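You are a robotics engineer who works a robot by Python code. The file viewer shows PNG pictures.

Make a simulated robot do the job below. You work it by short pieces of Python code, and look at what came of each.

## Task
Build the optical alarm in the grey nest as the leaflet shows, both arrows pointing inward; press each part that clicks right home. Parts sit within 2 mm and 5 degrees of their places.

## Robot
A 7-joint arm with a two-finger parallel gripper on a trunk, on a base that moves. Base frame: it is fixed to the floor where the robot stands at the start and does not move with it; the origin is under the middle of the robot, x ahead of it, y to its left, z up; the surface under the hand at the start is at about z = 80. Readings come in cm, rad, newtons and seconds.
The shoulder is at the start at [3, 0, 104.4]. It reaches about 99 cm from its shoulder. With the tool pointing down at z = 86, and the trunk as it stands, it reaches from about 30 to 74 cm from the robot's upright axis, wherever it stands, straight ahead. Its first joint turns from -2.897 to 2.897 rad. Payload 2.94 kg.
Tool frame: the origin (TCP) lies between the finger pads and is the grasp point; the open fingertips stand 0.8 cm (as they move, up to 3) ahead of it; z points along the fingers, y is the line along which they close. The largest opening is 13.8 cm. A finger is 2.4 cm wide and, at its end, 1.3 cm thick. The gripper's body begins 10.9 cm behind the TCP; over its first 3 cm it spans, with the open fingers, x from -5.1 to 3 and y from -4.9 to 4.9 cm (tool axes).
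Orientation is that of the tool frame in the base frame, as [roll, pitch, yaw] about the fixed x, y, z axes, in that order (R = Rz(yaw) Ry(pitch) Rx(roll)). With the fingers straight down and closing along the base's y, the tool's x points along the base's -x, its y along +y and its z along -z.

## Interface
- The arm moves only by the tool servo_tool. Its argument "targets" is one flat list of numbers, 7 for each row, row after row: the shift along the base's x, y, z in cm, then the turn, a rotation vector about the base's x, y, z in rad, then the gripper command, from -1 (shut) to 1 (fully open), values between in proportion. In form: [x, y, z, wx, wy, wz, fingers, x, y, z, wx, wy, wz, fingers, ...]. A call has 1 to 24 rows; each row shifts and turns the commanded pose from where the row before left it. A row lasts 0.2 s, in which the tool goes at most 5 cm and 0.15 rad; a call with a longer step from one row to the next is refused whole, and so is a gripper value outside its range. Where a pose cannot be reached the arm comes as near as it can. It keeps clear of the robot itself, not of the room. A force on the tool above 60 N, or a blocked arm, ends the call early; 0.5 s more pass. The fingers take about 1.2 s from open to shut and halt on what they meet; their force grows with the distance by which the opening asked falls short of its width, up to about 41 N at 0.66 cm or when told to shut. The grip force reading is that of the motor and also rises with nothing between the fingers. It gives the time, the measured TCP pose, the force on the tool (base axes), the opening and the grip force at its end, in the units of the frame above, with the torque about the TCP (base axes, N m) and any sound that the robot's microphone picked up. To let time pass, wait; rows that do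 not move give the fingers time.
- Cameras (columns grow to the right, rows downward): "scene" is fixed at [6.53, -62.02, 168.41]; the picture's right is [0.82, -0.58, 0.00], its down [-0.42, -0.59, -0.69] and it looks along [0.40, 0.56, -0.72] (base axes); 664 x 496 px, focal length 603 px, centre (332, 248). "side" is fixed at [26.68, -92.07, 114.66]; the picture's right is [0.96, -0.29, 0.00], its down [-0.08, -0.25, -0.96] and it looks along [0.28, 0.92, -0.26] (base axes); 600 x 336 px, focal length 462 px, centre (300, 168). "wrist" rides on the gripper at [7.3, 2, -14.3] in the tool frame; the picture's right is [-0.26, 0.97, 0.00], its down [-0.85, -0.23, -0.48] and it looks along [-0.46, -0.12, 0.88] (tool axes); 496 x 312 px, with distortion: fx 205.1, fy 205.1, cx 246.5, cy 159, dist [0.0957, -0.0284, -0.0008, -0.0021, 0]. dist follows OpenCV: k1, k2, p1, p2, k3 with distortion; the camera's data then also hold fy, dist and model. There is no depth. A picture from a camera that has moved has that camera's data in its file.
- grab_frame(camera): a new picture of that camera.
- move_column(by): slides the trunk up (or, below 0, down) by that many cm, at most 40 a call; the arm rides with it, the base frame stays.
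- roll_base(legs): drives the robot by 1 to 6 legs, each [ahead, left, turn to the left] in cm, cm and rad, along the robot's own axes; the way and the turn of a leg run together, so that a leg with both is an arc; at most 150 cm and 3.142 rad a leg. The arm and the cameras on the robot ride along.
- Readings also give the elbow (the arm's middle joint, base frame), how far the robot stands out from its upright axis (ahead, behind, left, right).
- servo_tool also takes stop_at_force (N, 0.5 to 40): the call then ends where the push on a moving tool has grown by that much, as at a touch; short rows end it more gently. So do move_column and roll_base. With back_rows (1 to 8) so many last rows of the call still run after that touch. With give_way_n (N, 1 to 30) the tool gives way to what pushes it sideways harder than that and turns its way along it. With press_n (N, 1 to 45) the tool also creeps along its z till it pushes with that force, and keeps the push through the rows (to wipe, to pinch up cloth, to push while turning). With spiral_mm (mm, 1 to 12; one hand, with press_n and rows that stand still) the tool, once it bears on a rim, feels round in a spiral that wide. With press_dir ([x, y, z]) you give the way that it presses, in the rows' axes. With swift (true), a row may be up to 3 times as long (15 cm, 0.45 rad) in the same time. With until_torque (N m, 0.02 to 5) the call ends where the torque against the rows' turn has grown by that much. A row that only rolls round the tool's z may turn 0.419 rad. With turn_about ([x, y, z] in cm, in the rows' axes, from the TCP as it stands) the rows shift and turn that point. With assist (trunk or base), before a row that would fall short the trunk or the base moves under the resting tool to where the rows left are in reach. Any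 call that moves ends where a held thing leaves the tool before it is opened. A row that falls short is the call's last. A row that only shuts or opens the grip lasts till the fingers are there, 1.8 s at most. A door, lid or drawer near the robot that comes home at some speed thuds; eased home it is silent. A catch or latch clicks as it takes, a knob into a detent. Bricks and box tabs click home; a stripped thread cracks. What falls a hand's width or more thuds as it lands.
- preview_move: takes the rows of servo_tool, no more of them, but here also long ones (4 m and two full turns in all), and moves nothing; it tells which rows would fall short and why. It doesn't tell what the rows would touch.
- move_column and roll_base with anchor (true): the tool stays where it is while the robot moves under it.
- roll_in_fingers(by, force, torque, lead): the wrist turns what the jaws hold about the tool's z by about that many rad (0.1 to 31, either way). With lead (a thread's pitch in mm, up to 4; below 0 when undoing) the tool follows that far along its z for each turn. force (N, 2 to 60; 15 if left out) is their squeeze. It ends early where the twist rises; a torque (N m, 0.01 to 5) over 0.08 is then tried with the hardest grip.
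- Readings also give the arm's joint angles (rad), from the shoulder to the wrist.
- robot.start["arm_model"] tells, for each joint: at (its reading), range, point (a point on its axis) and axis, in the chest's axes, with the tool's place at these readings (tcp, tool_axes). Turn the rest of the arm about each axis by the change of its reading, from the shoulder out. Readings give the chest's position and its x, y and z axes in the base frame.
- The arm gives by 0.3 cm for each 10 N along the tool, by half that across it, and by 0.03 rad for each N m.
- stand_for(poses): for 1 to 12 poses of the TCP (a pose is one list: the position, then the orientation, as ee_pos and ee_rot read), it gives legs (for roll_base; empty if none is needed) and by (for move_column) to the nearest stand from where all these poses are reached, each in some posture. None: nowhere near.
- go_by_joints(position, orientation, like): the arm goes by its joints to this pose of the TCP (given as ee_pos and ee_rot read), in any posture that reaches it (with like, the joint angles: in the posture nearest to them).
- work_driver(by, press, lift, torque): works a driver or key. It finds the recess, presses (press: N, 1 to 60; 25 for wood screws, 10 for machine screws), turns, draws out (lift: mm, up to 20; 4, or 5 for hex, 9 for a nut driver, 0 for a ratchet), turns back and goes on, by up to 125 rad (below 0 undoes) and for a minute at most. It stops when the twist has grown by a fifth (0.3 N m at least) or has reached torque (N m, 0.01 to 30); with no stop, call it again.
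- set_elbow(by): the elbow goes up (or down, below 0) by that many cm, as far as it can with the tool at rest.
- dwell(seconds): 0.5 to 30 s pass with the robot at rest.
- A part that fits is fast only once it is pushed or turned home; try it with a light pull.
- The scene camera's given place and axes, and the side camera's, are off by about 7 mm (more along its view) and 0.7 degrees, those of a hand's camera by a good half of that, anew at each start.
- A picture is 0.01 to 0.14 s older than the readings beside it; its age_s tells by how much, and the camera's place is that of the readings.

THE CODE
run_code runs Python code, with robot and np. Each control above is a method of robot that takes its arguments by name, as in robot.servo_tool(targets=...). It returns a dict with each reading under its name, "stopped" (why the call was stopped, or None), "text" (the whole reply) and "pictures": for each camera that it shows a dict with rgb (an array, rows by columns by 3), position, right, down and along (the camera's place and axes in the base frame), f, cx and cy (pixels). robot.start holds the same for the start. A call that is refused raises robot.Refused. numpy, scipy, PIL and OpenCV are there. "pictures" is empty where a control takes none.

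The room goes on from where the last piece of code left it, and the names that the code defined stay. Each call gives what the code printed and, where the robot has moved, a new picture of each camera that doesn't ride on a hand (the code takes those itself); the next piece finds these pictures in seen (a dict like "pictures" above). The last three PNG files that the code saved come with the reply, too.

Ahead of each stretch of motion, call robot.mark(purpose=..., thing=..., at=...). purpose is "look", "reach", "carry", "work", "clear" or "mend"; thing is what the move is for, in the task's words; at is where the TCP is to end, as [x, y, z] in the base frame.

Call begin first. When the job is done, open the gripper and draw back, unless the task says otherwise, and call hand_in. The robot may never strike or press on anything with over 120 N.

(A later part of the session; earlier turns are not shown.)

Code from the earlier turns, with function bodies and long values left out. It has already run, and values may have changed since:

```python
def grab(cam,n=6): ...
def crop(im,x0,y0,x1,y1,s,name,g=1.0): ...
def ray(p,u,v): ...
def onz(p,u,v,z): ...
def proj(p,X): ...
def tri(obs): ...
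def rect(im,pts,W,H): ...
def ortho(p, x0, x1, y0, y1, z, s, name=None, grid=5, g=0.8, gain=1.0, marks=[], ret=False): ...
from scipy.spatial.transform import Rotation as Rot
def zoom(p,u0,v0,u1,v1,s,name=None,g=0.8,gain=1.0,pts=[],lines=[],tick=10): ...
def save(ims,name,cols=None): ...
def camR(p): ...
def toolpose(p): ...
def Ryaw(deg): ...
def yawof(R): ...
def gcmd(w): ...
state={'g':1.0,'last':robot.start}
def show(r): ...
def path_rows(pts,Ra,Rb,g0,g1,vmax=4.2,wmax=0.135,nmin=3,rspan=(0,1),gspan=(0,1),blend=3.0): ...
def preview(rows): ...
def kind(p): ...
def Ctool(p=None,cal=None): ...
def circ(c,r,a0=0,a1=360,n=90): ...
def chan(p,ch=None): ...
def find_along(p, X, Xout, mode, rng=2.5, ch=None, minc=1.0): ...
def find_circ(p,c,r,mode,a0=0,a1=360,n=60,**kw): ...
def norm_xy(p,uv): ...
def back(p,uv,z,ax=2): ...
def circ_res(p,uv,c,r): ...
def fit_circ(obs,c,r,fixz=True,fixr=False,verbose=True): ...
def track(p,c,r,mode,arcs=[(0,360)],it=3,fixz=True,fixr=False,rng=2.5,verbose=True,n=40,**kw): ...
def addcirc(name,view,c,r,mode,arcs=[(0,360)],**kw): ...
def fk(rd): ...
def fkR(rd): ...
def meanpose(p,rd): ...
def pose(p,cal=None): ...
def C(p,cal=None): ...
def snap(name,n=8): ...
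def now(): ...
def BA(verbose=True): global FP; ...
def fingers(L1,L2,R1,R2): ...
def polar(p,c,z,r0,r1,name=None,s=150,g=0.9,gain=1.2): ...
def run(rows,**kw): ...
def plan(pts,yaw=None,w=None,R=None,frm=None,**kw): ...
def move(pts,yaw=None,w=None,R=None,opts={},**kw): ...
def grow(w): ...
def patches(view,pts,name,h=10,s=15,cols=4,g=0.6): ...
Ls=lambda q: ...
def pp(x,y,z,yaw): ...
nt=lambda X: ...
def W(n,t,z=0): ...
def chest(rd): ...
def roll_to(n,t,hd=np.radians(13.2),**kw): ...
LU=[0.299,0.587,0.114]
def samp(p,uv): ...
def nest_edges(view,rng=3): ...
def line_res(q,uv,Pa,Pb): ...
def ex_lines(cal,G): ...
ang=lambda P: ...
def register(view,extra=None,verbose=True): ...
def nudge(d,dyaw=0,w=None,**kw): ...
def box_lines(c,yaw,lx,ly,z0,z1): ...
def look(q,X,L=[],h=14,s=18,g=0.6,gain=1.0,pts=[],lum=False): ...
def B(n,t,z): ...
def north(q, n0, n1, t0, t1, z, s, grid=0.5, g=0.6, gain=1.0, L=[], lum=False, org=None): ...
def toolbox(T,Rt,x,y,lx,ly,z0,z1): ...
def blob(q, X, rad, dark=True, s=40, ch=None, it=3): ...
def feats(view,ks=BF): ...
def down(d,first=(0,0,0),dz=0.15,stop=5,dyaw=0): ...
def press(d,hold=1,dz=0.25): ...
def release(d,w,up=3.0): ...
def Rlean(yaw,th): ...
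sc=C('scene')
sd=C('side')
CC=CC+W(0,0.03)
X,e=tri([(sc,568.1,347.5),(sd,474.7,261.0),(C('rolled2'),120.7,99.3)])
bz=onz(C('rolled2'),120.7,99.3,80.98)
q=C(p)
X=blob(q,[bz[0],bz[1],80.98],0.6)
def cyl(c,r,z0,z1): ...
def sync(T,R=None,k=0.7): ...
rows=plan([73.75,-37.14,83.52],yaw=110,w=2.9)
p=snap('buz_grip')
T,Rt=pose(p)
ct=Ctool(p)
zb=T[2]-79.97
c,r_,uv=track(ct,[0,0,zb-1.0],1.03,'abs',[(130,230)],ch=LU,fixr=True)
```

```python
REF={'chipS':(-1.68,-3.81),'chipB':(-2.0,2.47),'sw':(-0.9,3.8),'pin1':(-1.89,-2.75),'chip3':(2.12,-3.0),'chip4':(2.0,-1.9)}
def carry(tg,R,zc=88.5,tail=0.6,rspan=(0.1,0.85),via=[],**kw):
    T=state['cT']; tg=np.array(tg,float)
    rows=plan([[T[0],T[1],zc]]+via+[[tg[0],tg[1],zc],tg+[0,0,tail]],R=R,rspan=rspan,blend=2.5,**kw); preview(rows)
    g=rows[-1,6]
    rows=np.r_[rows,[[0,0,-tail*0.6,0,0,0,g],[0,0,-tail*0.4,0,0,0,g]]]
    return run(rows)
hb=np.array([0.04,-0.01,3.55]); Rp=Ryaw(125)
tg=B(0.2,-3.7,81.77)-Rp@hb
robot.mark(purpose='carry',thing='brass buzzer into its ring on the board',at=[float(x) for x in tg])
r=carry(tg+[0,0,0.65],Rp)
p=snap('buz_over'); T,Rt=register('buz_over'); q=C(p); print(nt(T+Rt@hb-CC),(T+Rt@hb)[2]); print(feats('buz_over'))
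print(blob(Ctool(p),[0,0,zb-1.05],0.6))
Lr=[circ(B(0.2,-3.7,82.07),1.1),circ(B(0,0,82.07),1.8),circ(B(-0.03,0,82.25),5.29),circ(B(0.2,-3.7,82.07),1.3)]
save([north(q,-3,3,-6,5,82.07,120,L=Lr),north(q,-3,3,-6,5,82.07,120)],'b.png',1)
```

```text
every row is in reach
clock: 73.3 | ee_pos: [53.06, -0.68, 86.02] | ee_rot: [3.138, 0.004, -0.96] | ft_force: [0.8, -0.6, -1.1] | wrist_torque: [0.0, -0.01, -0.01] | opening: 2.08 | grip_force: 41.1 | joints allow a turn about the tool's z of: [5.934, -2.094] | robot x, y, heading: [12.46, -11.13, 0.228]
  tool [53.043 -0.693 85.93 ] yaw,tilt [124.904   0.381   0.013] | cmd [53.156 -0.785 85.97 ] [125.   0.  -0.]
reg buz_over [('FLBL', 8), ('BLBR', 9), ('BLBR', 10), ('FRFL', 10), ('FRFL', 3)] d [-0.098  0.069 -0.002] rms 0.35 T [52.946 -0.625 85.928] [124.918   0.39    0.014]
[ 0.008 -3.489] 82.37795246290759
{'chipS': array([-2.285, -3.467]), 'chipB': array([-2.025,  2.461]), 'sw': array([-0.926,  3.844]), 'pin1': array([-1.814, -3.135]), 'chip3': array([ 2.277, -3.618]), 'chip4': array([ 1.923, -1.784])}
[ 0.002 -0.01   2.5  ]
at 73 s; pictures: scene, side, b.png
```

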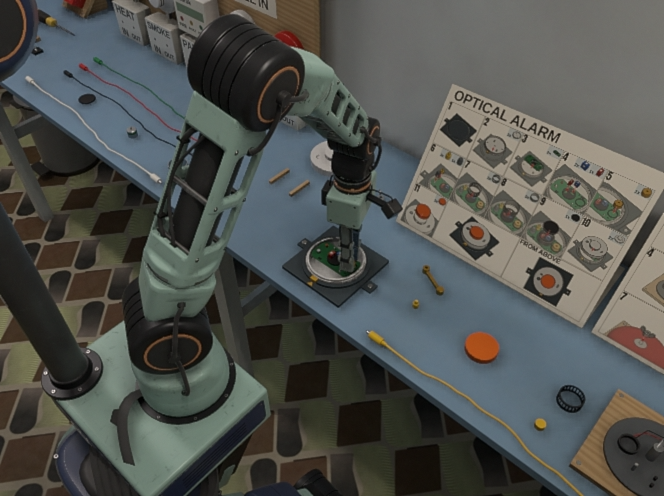

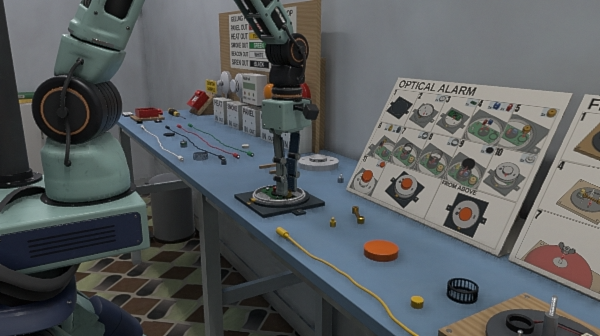

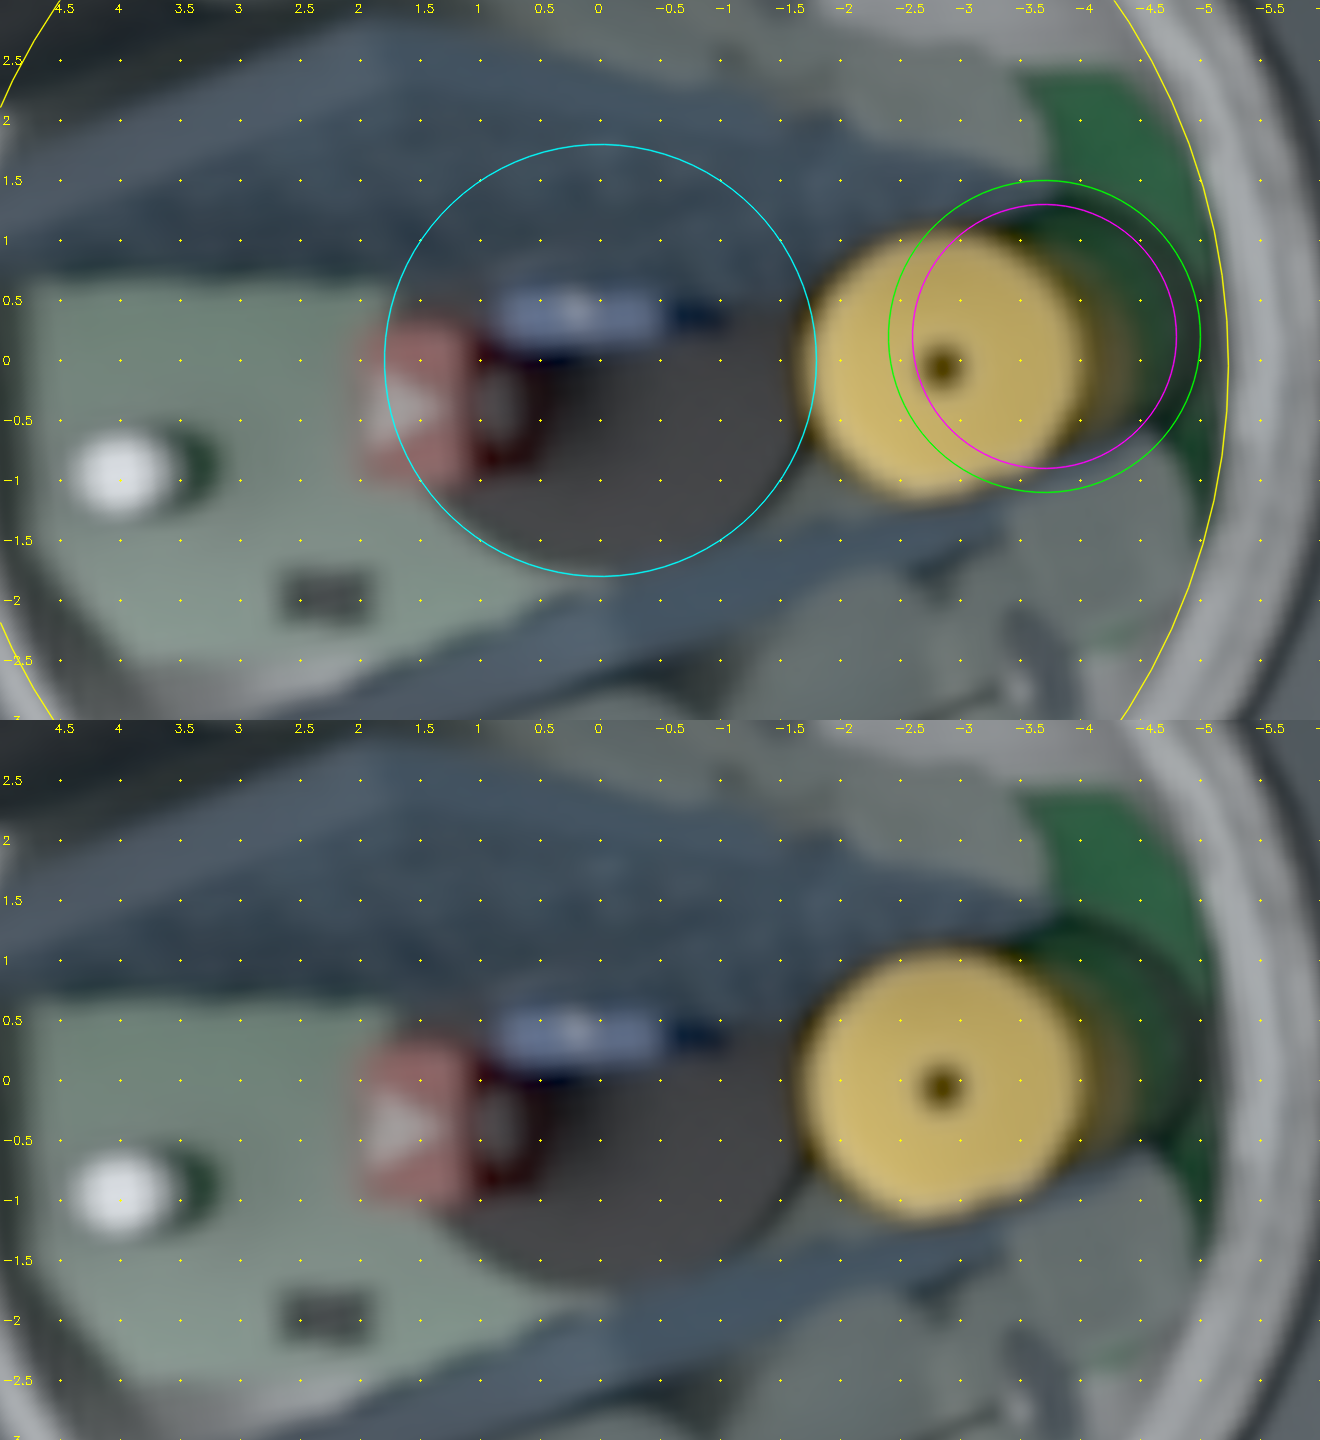

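```python
def where(name,hb,ks):
    p=snap(name); T,Rt=register(name); X=T+Rt@hb; f=feats(name,ks); off={k:np.round(f[k]-REF[k],2) for k in ks}
    print('part at',nt(X-CC),'z %.2f'%X[2],'feature offsets',off); return nt(X-CC),X[2]
r=run(nudge(W(0.14,-0.17,-0.14),0,nmin=2))
a,z=where('buz_near',hb,['chipB','sw'])
```

```text
clock: 74.0 | ee_pos: [53.25, -0.9, 85.9] | ee_rot: [3.138, 0.004, -0.96] | ft_force: [0.6, 0.1, 0.6] | wrist_torque: [0.04, 0.01, -0.01] | opening: 2.08 | grip_force: 41.0 | joints allow a turn about the tool's z of: [5.934, -2.094] | robot x, y, heading: [12.46, -11.13, 0.228]
  tool [53.276 -0.965 85.833] yaw,tilt [124.931   0.39    0.04 ] | cmd [53.331 -0.919 85.83 ] [125.   0.  -0.]
reg buz_near [('FLBL', 8), ('BLBR', 10), ('BLBR', 10), ('FRFL', 10), ('FRFL', 3)] d [-0.055  0.058  0.001] rms 0.28 T [53.221 -0.907 85.834] [124.918   0.393   0.039]
part at [ 0.213 -3.826] z 82.28 feature offsets {'chipB': array([-0.04, -0.01]), 'sw': array([-0.04,  0.03])}
at 74 s; pictures: scene, side
```

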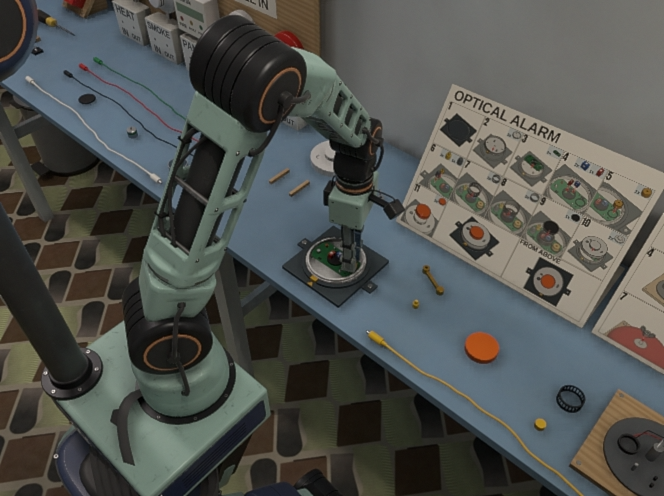

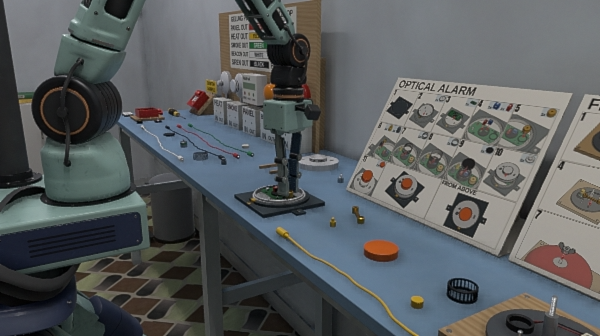

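```python
r=down(1.15,W(-0.035,0.115,-0.04),dz=0.12,stop=5)
a,z=where('buz_in',hb,['chipB','sw']); q=C('buz_in'); print(blob(Ctool('buz_in'),[0,0,zb-1.05],0.6))
save([north(q,-3,3,-6,0,82.07,120,L=Lr),north(q,-3,3,-6,0,82.07,120)],'b.png',2)
```

```text
clock: 76.1 | ee_pos: [53.19, -0.79, 85.49] | ee_rot: [3.14, 0.004, -0.96] | ft_force: [-0.3, 0.6, -0.1] | wrist_torque: [0.04, 0.0, 0.04] | opening: 2.08 | grip_force: 40.7 | joints allow a turn about the tool's z of: [5.934, -2.094] | robot x, y, heading: [12.46, -11.13, 0.228] | heard: snap | stopped in row 8: the force on the tool changed by as much as was asked; the commanded pose now lies on the row's line, as far along as the tool got
STOPPED stopped in row 8: the force on the tool changed by as much as was asked; the commanded pose now lies on the row's line, as far along as the tool got
  tool [53.182 -0.781 85.414] yaw,tilt [125.014   0.273   0.042] | cmd [53.271 -0.815 84.64 ] [125.   0.  -0.]
reg buz_in [('FLBL', 8), ('BLBR', 10), ('BLBR', 10), ('FRFL', 10), ('FRFL', 3)] d [-0.039  0.069 -0.04 ] rms 0.32 T [53.143 -0.712 85.375] [124.992   0.277   0.045]
part at [ 0.188 -3.619] z 81.82 feature offsets {'chipB': array([-0.04,  0.04]), 'sw': array([-0.04,  0.13])}
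[ 0.002 -0.01   2.5  ]
at 76 s; pictures: scene, side, b.png
```

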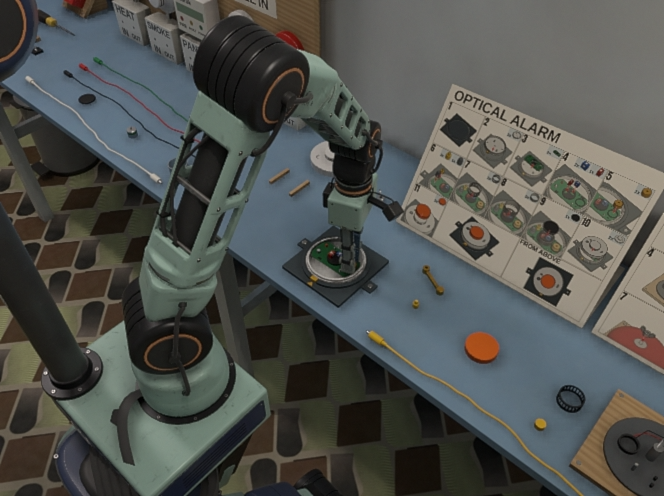

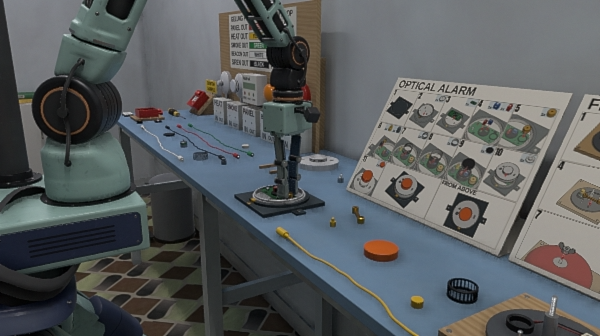

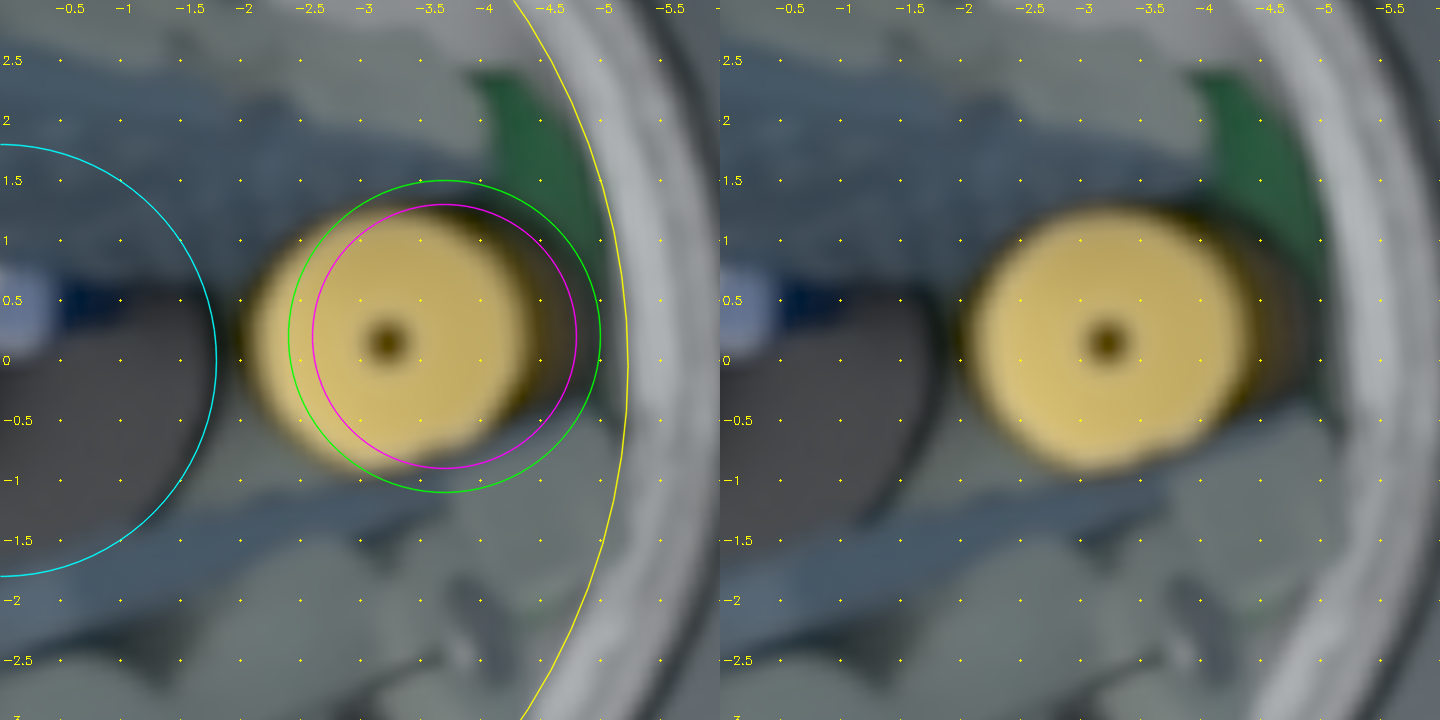

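```python
robot.mark(purpose='work',thing='press the buzzer home',at=[53.15,-0.72,85.35])
r=press(0.55)
robot.mark(purpose='clear',thing='buzzer',at=[53.15,-0.72,88.2])
r=release(0.5,2.8,2.8)
p=snap('buz_done'); T,Rt=register('buz_done'); q=C(p); sync(T,Rt); print(feats('buz_done',['chipB','sw']))
save([north(q,-3,3,-6,5,82.77,110)],'a.png')
y0=np.array([58.36,-14.17,0])
robot.mark(purpose='reach',thing='yellow light pipe',at=[58.36,-14.17,83.45])
r=move([[y0[0],y0[1],88],[y0[0],y0[1],85.3]],yaw=120,w=2.4)
p=snap('yel_hi'); register('yel_hi'); q=C(p)
Ly=cyl(y0,0.55,79.97,81.07)+cyl(y0,0.27,81.07,81.75)
save([look(C(v),y0+[0,0,80.8],L_,h=14,s=16) for L_ in(Ly,[]) for v in('yel_hi','blue_hi','base_over','side')],'b.png',4)
```

```text
clock: 77.0 | ee_pos: [53.21, -0.79, 85.45] | ee_rot: [3.14, 0.004, -0.958] | ft_force: [-2.7, -1.2, 17.0] | wrist_torque: [0.07, 0.1, 0.0] | opening: 2.08 | grip_force: 41.0 | joints allow a turn about the tool's z of: [5.934, -2.094] | robot x, y, heading: [12.46, -11.13, 0.228]
  tool [53.232 -0.758 85.39 ] yaw,tilt [125.032   0.241   0.103] | cmd [53.182 -0.781 84.864] [125.014   0.273   0.042]
clock: 78.6 | ee_pos: [53.03, -0.78, 88.15] | ee_rot: [3.139, 0.0, -0.959] | ft_force: [-0.1, 0.1, 0.0] | wrist_torque: [0.01, -0.02, 0.01] | opening: 2.78 | grip_force: 0.1 | joints allow a turn about the tool's z of: [5.061, -2.094] | robot x, y, heading: [12.46, -11.13, 0.228]
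  tool [53.162 -0.775 88.104] yaw,tilt [125.005   0.113  -0.057] | cmd [53.182 -0.781 88.164] [125.014   0.273   0.042]
reg buz_done [('FLBL', 9), ('BLBR', 8), ('BLBR', 10), ('FRFL', 10)] d [-0.057  0.038 -0.051] rms 0.71 T [53.104 -0.737 88.053] [125.027   0.116  -0.059]
{'chipB': array([-2.004,  2.483]), 'sw': array([-0.914,  3.878])}
clock: 80.4 | ee_pos: [58.49, -14.02, 85.27] | ee_rot: [-3.138, 0.003, -1.046] | ft_force: [0.1, -0.3, -0.9] | wrist_torque: [0.0, -0.01, 0.0] | opening: 2.44 | grip_force: 0.0 | joints allow a turn about the tool's z of: [6.109, -1.745] | robot x, y, heading: [12.46, -11.13, 0.228]
  tool [ 58.551 -14.094  85.257] yaw,tilt [120.111  -0.094   0.241] | cmd [ 58.36 -14.17  85.3 ] [120.   0.  -0.]
reg yel_hi [('BLBR', 6)] d [-0.097 -0.015 -0.01 ] rms 0.46 T [ 58.454 -14.109  85.247] [120.127  -0.092   0.236]
at 80 s; pictures: scene, side, a.png, b.png
```

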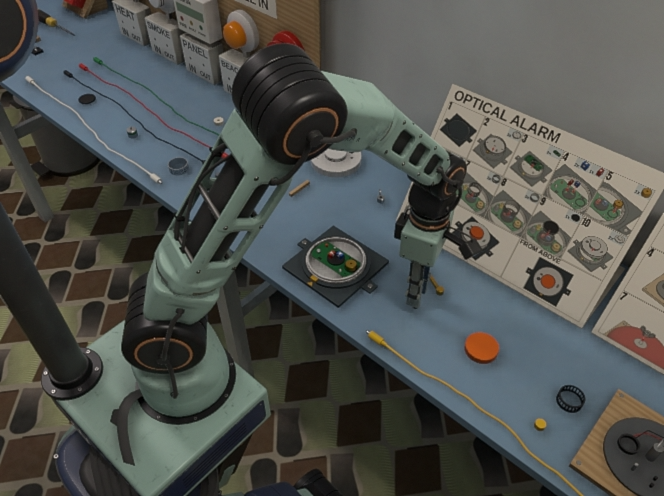

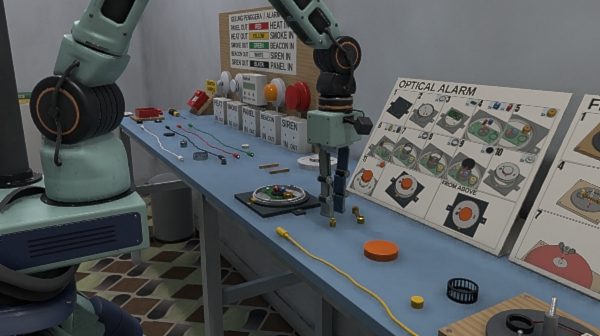

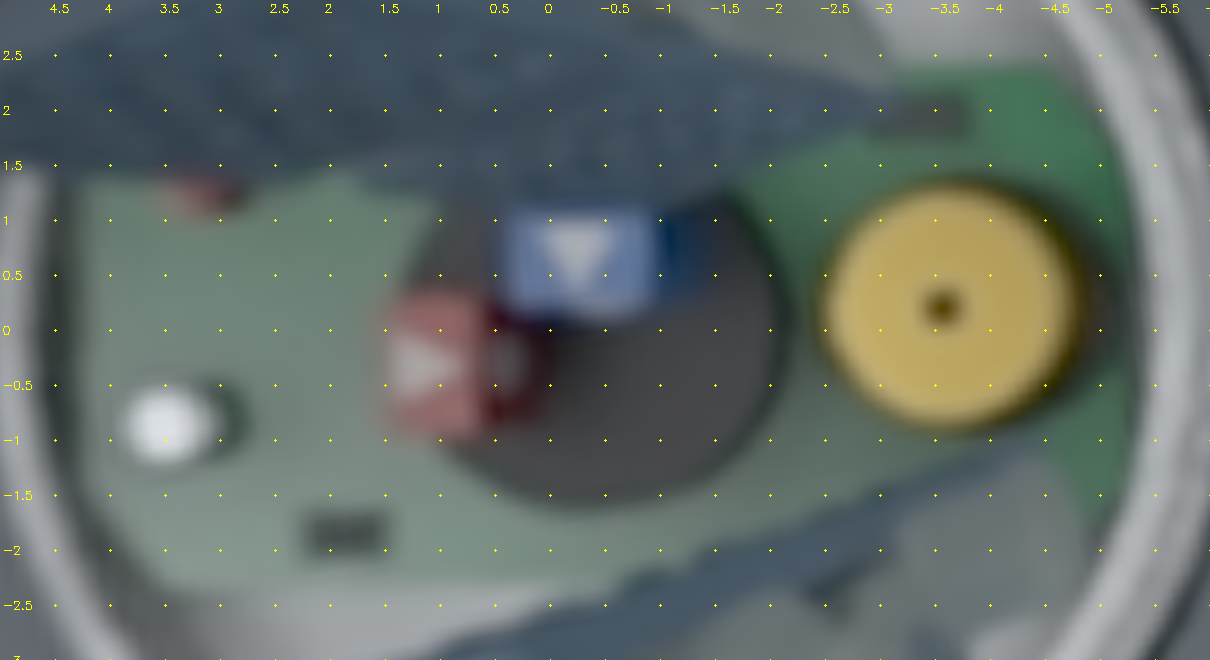

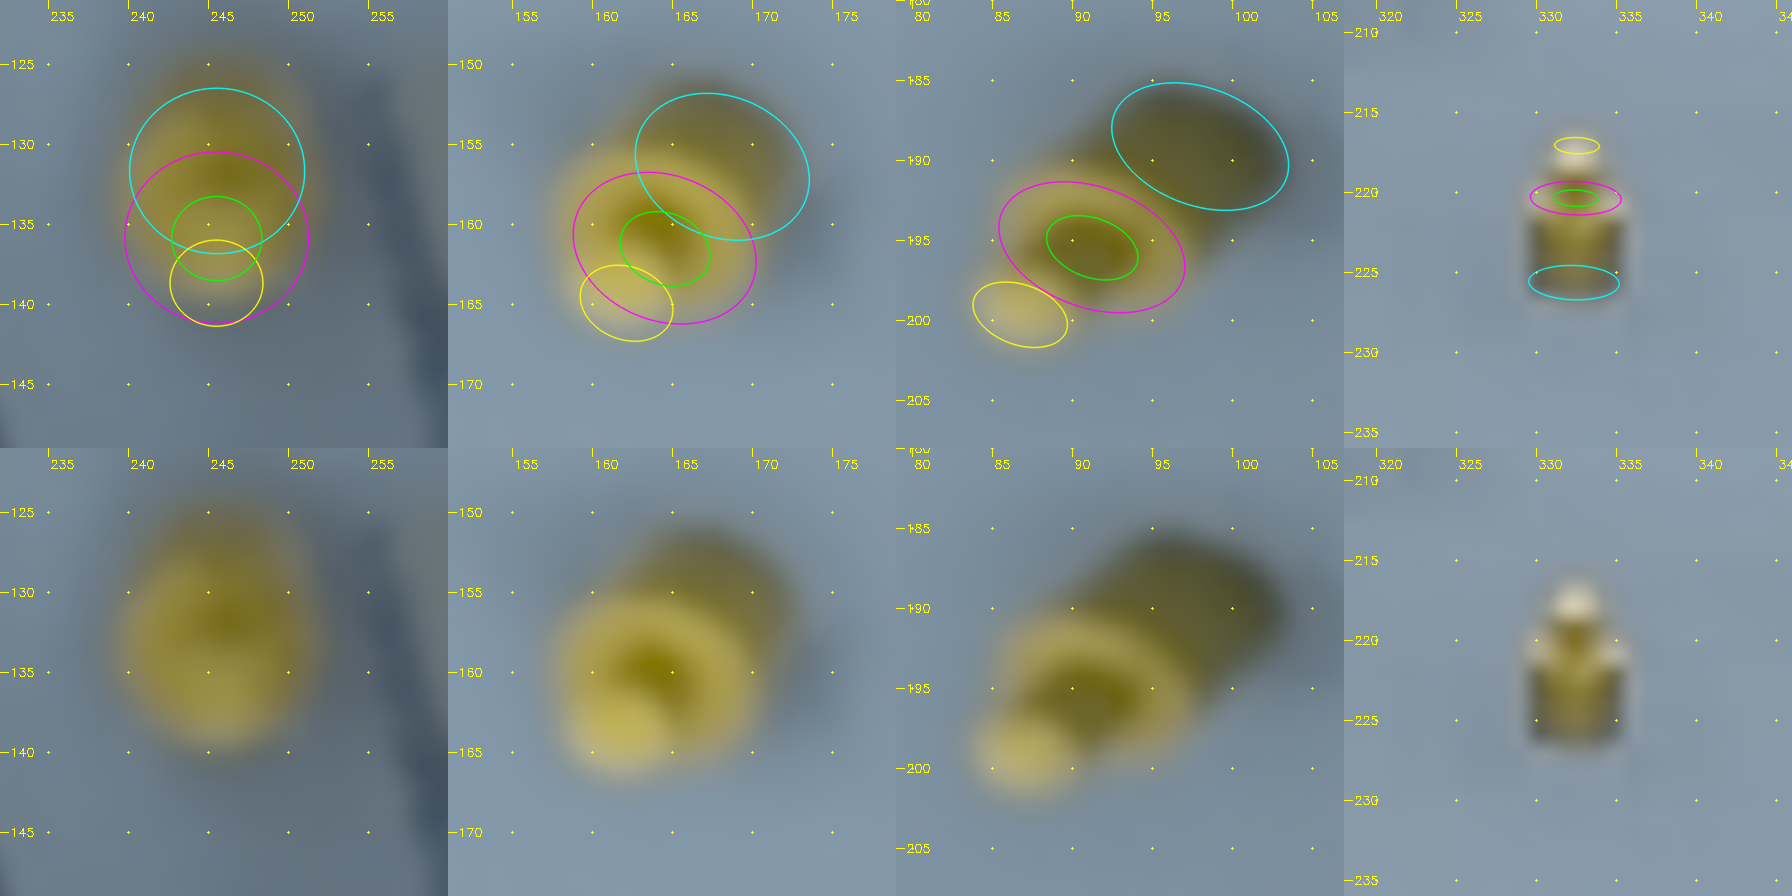

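```python
rows=plan([58.41,-14.37,83.46],yaw=120,w=2.0)
r=run(np.r_[rows,grow(0.3)])
p=snap('yel_grip'); T,Rt=pose(p); ct=Ctool(p); zb=T[2]-79.97; print(zb)
Lt=cyl([0,0],0.57,zb,zb-1.05)+cyl([0,0],0.29,zb-1.05,zb-1.75)[:1]
save([look(ct,[0,0,zb-0.9],Lt,h=14,s=20),look(ct,[0,0,zb-0.9],h=14,s=20)],'a.png')
# LED and switch from several views, each shifted by the board features seen in it
offs={'board_in':(-0.03,0.0),'board_done':(0.01,0.0),'blue_over':(0,-0.045),'blue_done':(0.005,0.06),'red_done':(0,0.09)}
CC0=np.array([52.115,2.665,0])+W(0.04,-0.02)
ims=[]
for nm,(n_,t_,r_,h_) in {'led':(1.24,3.55,0.23,0.55),'sw':(-0.92,3.75,0.4,0.55)}.items():
    for v,o in offs.items():
        c=CC0+W(n_+o[0],t_+o[1]); ims.append(look(C(v),c+[0,0,82],cyl(c,r_,81.77,81.77+h_),h=9,s=19))
save(ims,'b.png',5)
```

```text
clock: 82.0 | ee_pos: [58.43, -14.26, 83.5] | ee_rot: [-3.138, 0.001, -1.046] | ft_force: [-0.3, 0.2, 0.4] | wrist_torque: [-0.01, -0.02, -0.01] | opening: 1.2 | grip_force: 30.3 | joints allow a turn about the tool's z of: [6.109, -1.745] | robot x, y, heading: [12.46, -11.13, 0.228]
  tool [ 58.492 -14.311  83.431] yaw,tilt [120.138  -0.1     0.137] | cmd [ 58.41 -14.37  83.46] [120.   0.  -0.]
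3.4609623445960978
at 82 s; pictures: scene, side, a.png, b.png
```

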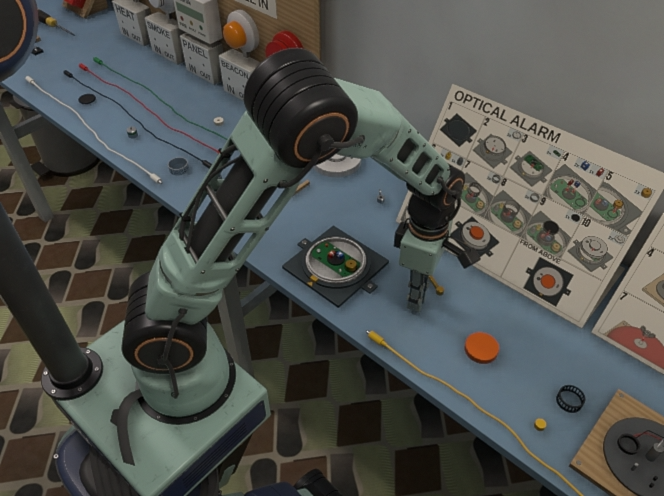

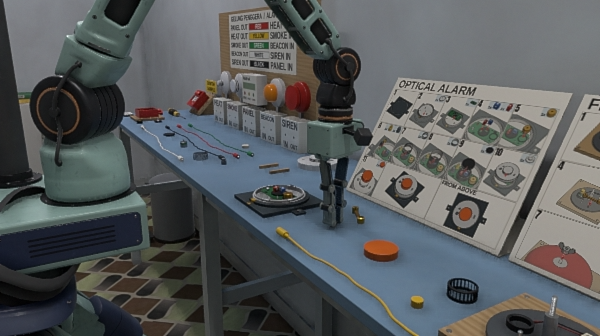

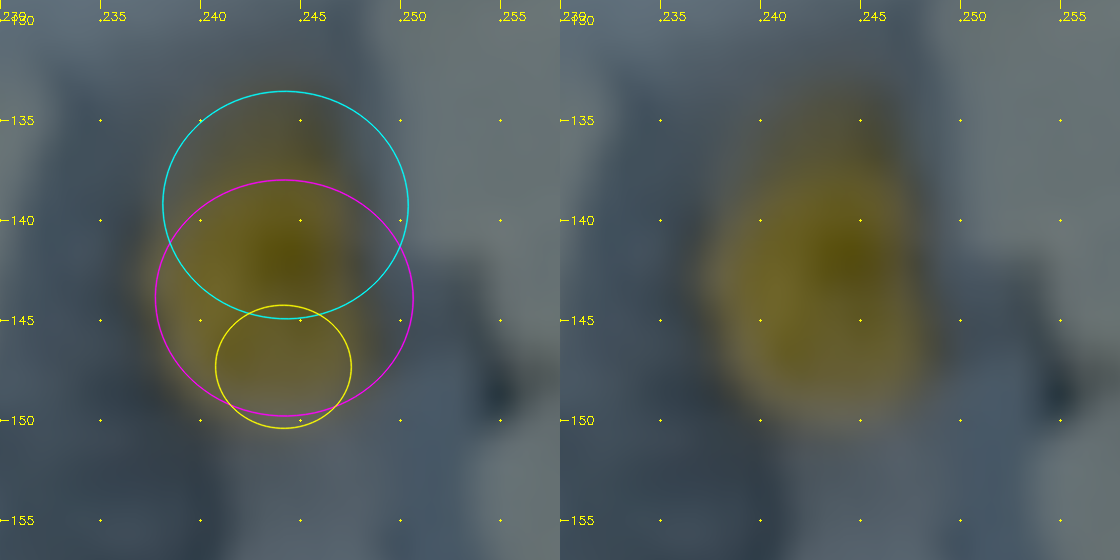

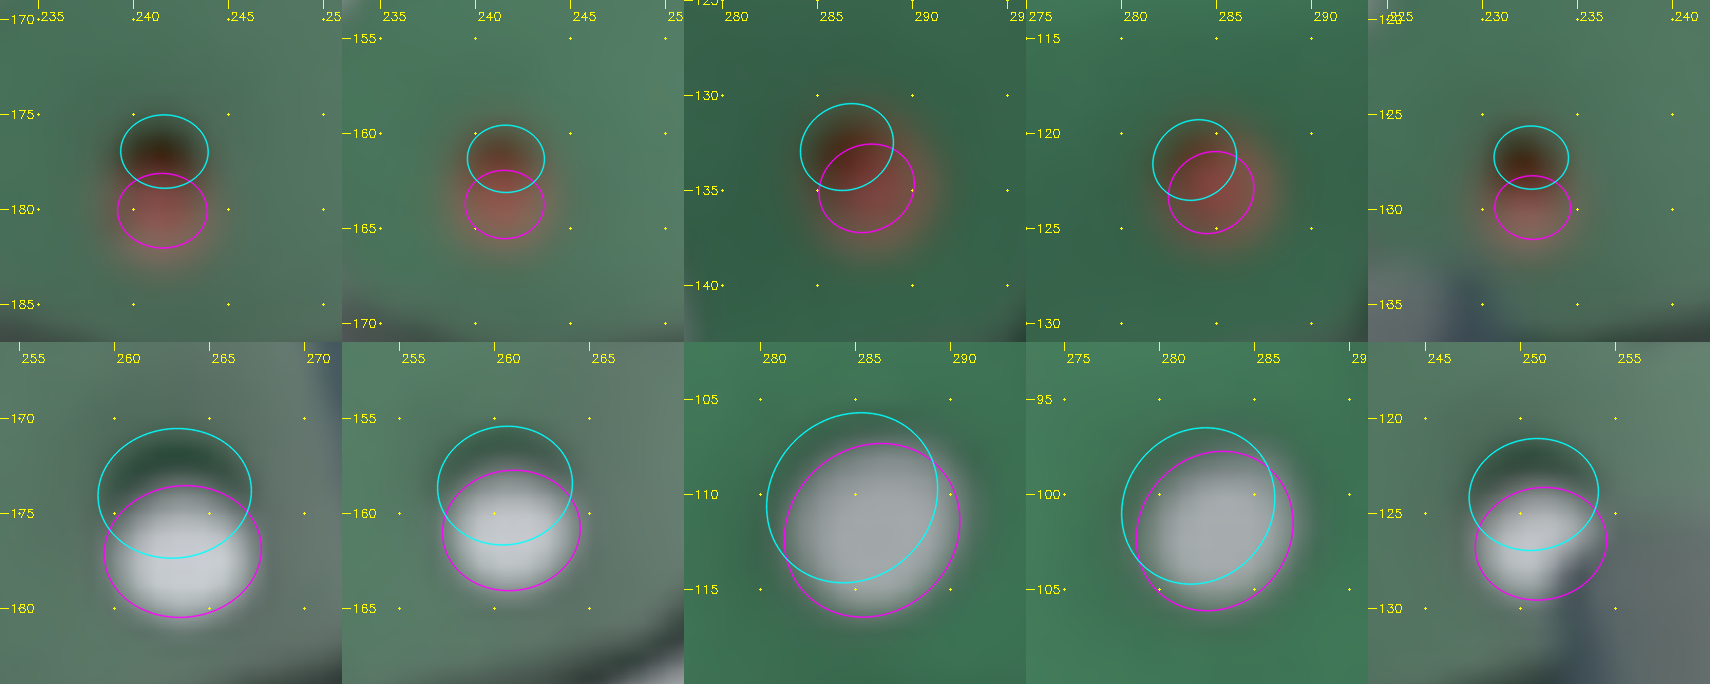

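```python
BIAS=np.array([-0.06,0.05,-0.02])
sync(pose('yel_grip')[0]+BIAS,k=0.8)
hb=np.array([0.03,-0.02,3.46]); Rp=Ryaw(120)
tg=B(1.28-0.02,3.6+0.03,81.77)-Rp@hb
robot.mark(purpose='carry',thing='yellow light pipe on to the LED',at=[float(x) for x in tg])
r=carry(tg+[0,0,1.25],Rp)
a,z=where('yel_over',hb,['chipS','chipB','pin1','chip3']); q=C('yel_over')
Lr=cyl(B(1.28,3.6,0),0.23,81.77,82.32)
save([look(q,B(1.28,3.6,82.8),Lr,h=18,s=16),look(Ctool('yel_over'),[0,0,zb-0.9],Lt,h=18,s=16)],'a.png')
```

```text
every row is in reach
clock: 84.5 | ee_pos: [52.59, 6.6, 86.55] | ee_rot: [-3.14, -0.002, -1.045] | ft_force: [0.5, 0.1, -0.4] | wrist_torque: [-0.01, 0.04, -0.01] | opening: 1.2 | grip_force: 31.0 | joints allow a turn about the tool's z of: [5.585, -2.269] | robot x, y, heading: [12.46, -11.13, 0.228]
  tool [52.601  6.548 86.519] yaw,tilt [120.128  -0.084  -0.09 ] | cmd [52.513  6.582 86.48 ] [120.   0.  -0.]
reg yel_over [('FLBL', 6), ('FLBL', 3), ('BLBR', 10), ('BLBR', 8), ('FRFL', 9), ('FRFL', 10)] d [-0.125 -0.031  0.013] rms 0.36 T [52.476  6.517 86.533] [120.129  -0.095  -0.087]
part at [1.213 3.568] z 83.07 feature offsets {'chipS': array([0.  , 0.02]), 'chipB': array([-0.09,  0.01]), 'pin1': array([-0.03,  0.01]), 'chip3': array([-0.03,  0.01])}
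at 85 s; pictures: scene, side, a.png
```

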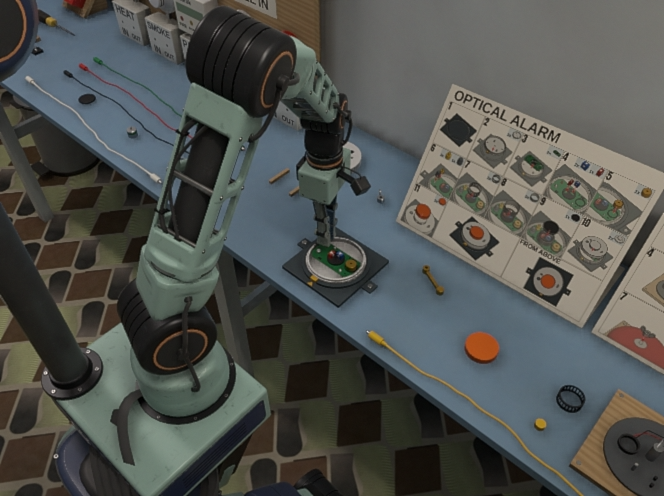

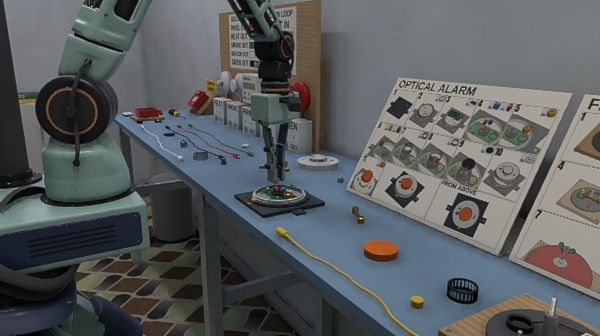

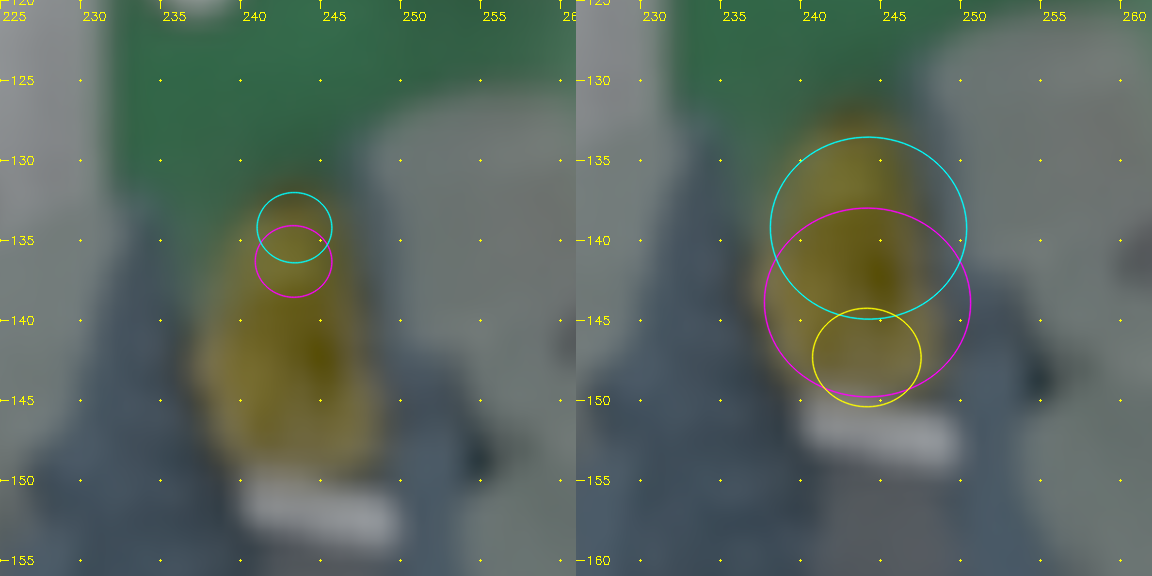

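```python
r=run(nudge(W(0.01,0.02,-0.55),0,nmin=2))
a,z=where('yel_near',hb,['chipS','chipB','pin1','chip3'])
e=np.array([1.25,3.61])-a; print('err',e)
if np.linalg.norm(e)<0.25:
    r=down(z-81.77+0.7,W(e[0]*0.9,e[1]*0.9,-0.04),dz=0.12,stop=5)
    a,z=where('yel_in',hb,['chipS','chipB','pin1','chip3']); q=C('yel_in')
    save([look(q,B(1.28,3.6,82.8),Lr,h=18,s=16),look(Ctool('yel_in'),[0,0,zb-0.9],Lt,h=18,s=16)],'a.png')
```

```text
clock: 85.4 | ee_pos: [52.5, 6.66, 85.87] | ee_rot: [-3.14, -0.004, -1.045] | ft_force: [-0.1, -0.3, 0.1] | wrist_torque: [0.03, 0.03, -0.02] | opening: 1.2 | grip_force: 30.5 | joints allow a turn about the tool's z of: [5.585, -2.269] | robot x, y, heading: [12.46, -11.13, 0.228]
  tool [52.614  6.586 85.877] yaw,tilt [120.122  -0.164  -0.13 ] | cmd [52.518  6.604 85.93 ] [120.   0.  -0.]
reg yel_near [('FLBL', 6), ('FLBL', 3), ('BLBR', 10), ('BLBR', 8), ('FRFL', 9), ('FRFL', 10)] d [-0.041 -0.013  0.04 ] rms 0.38 T [52.573  6.572 85.917] [120.123  -0.171  -0.124]
part at [1.324 3.597] z 82.46 feature offsets {'chipS': array([0.  , 0.01]), 'chipB': array([-0.1 , -0.01]), 'pin1': array([-0.03,  0.01]), 'chip3': array([-0.04,  0.01])}
err [-0.074  0.013]
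clock: 87.9 | ee_pos: [52.29, 6.59, 85.21] | ee_rot: [-3.138, -0.002, -1.045] | ft_force: [0.4, -0.1, 1.0] | wrist_torque: [0.03, 0.03, -0.02] | opening: 1.2 | grip_force: 30.9 | joints allow a turn about the tool's z of: [5.585, -2.269] | robot x, y, heading: [12.46, -11.13, 0.228] | stopped in row 10: the force on the tool changed by as much as was asked; the commanded pose now lies on the row's line, as far along as the tool got
STOPPED stopped in row 10: the force on the tool changed by as much as was asked; the commanded pose now lies on the row's line, as far along as the tool got
  tool [52.548  6.565 85.171] yaw,tilt [120.056  -0.243  -0.06 ] | cmd [52.451  6.6   84.503] [120.   0.  -0.]
reg yel_in [('FLBL', 6), ('FLBL', 2), ('BLBR', 10), ('BLBR', 8), ('FRFL', 8), ('FRFL', 10)] d [-0.123 -0.014  0.022] rms 0.39 T [52.425  6.551 85.193] [120.068  -0.23   -0.048]
part at [1.18  3.614] z 81.73 feature offsets {'chipS': array([ 0.01, -0.05]), 'chipB': array([-0.16, -0.07]), 'pin1': array([-0.03,  0.  ]), 'chip3': array([-0.06,  0.04])}
at 88 s; pictures: scene, side, a.png
```

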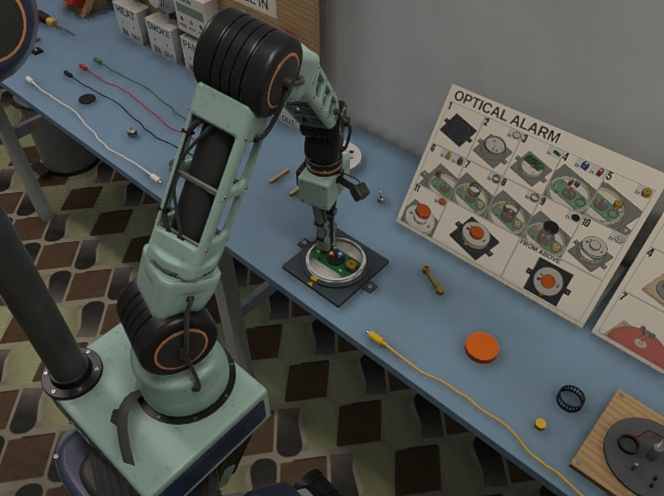

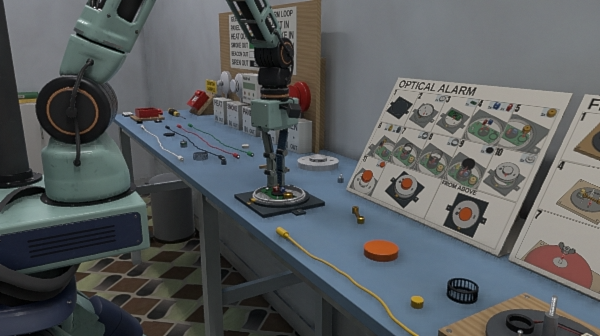

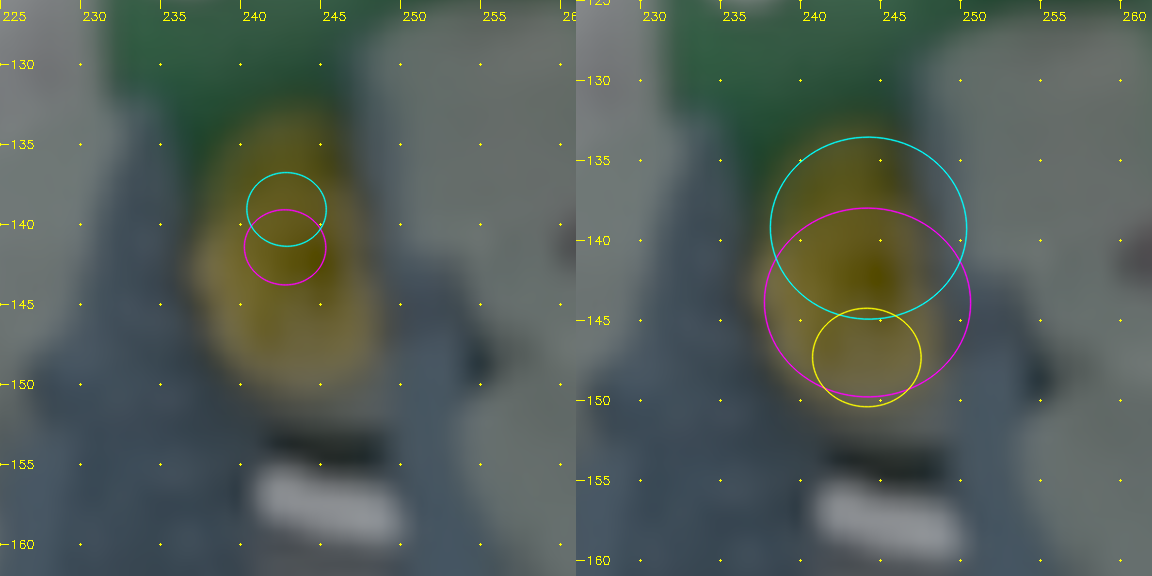

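```python
robot.mark(purpose='work',thing='press the light pipe home',at=[52.45,6.55,85.15])
r=press(0.5,hold=2)
def contact(r,h):
    F=np.array(r.get('mean force',r['ft_force'])); M=np.array(r['wrist_torque'])*100
    ry=(M[0]-h*F[1])/F[2]; rx=(-M[1]-h*F[0])/F[2]; print('contact offset n,t',nt(np.array([rx,ry])))
contact(r,3.46)
a,z=where('yel_press',hb,['chipS','pin1','chip3'])
```

```text
clock: 88.8 | ee_pos: [52.29, 6.6, 85.2] | ee_rot: [-3.14, -0.005, -1.044] | ft_force: [-0.6, -0.4, 10.4] | mean force: [-0.42, -0.42, 11.22] | wrist_torque: [-0.07, 0.08, 0.01] | opening: 1.2 | grip_force: 30.5 | joints allow a turn about the tool's z of: [5.585, -2.269] | robot x, y, heading: [12.46, -11.13, 0.228]
  tool [52.451  6.61  85.177] yaw,tilt [120.102  -0.212  -0.212] | cmd [52.548  6.565 84.671] [120.056  -0.243  -0.06 ]
contact offset n,t [-0.681 -0.348]
reg yel_press [('FLBL', 6), ('FLBL', 3), ('BLBR', 10), ('BLBR', 8), ('FRFL', 8), ('FRFL', 10)] d [-0.029 -0.039 -0.003] rms 0.37 T [52.422  6.571 85.174] [120.103  -0.209  -0.197]
part at [1.178 3.625] z 81.71 feature offsets {'chipS': array([-0.01, -0.05]), 'pin1': array([-0.04,  0.  ]), 'chip3': array([-0.05,  0.03])}
at 89 s; pictures: scene, side
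```

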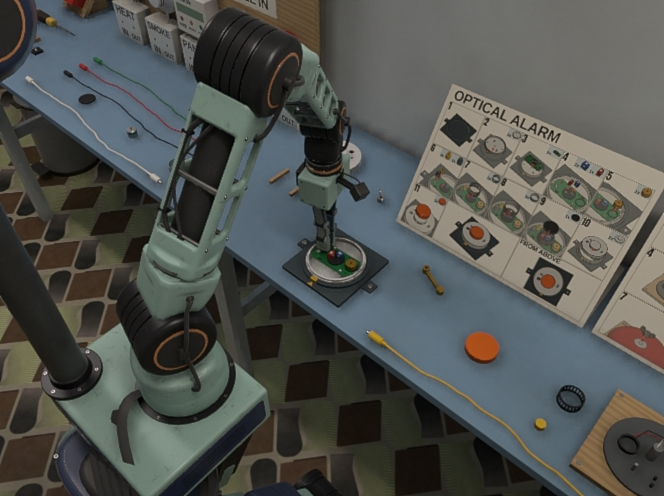

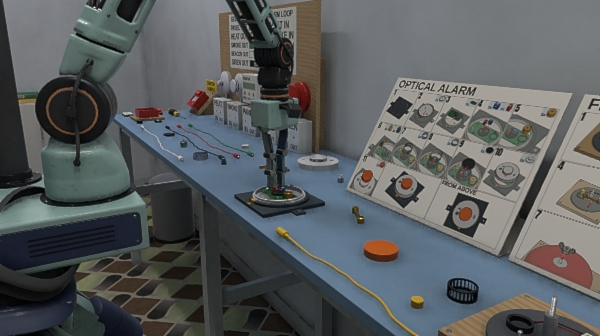

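```python
r=press(0.35,hold=2); contact(r,3.46)
robot.mark(purpose='clear',thing='light pipe',at=[52.45,6.55,88.5])
r=release(0.86,1.8,3.3)
p=snap('yel_done'); T,Rt=register('yel_done'); q=C(p); sync(T,Rt); print(feats('yel_done',['chipS','pin1','chip3']))
Ly=cyl(B(1.25,3.6,0),0.6,81.77,82.82)+cyl(B(1.25,3.6,0),0.29,82.82,83.52)[:1]
S4=grab('scene',8); D4=grab('side',8)
save([look(q,B(1.25,3.6,82.6),Ly,h=16,s=16),look(C(S4),B(1.25,3.6,82.6),Ly,h=16,s=16),look(C(D4),B(1.25,3.6,82.6),Ly,h=16,s=16)],'a.png')
g0=np.array([45.15,39.35,0]); Lg=cyl(g0,0.75,79.97,81.07)+cyl(g0,0.55,81.07,81.8)[:1]
save([look(C(v),g0+[0,0,80.8],L_,h=16,s=14) for L_ in(Lg,[]) for v in('rolled1','base_lo','start','scene')],'b.png',4)
```

```text
clock: 89.7 | ee_pos: [52.47, 6.6, 85.15] | ee_rot: [-3.14, -0.005, -1.044] | ft_force: [-2.0, -0.7, 19.9] | mean force: [-2.27, -1.44, 20.27] | wrist_torque: [-0.13, 0.15, 0.04] | opening: 1.2 | grip_force: 30.9 | joints allow a turn about the tool's z of: [5.585, -2.269] | robot x, y, heading: [12.46, -11.13, 0.228]
  tool [52.533  6.642 85.146] yaw,tilt [120.151  -0.284  -0.229] | cmd [52.548  6.565 84.321] [120.056  -0.243  -0.06 ]
contact offset n,t [-0.434 -0.305]
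clock: 91.3 | ee_pos: [52.59, 6.63, 88.62] | ee_rot: [-3.14, -0.005, -1.044] | ft_force: [1.1, -0.6, -0.6] | wrist_torque: [-0.02, -0.02, -0.02] | opening: 1.75 | grip_force: 0.2 | joints allow a turn about the tool's z of: [5.585, -2.269] | robot x, y, heading: [12.46, -11.13, 0.228]
  tool [52.54   6.576 88.573] yaw,tilt [120.179  -0.233  -0.258] | cmd [52.548  6.565 88.481] [120.056  -0.243  -0.06 ]
reg yel_done [('FLBL', 6), ('BLBR', 10), ('BLBR', 9), ('FRFL', 9), ('FRFL', 10)] d [-0.035  0.02  -0.071] rms 0.36 T [52.504  6.596 88.502] [120.145  -0.231  -0.245]
{'chipS': array([-1.704, -3.891]), 'pin1': array([-1.951, -2.799]), 'chip3': array([ 2.084, -2.969])}
at 91 s; pictures: scene, side, a.png, b.png
```

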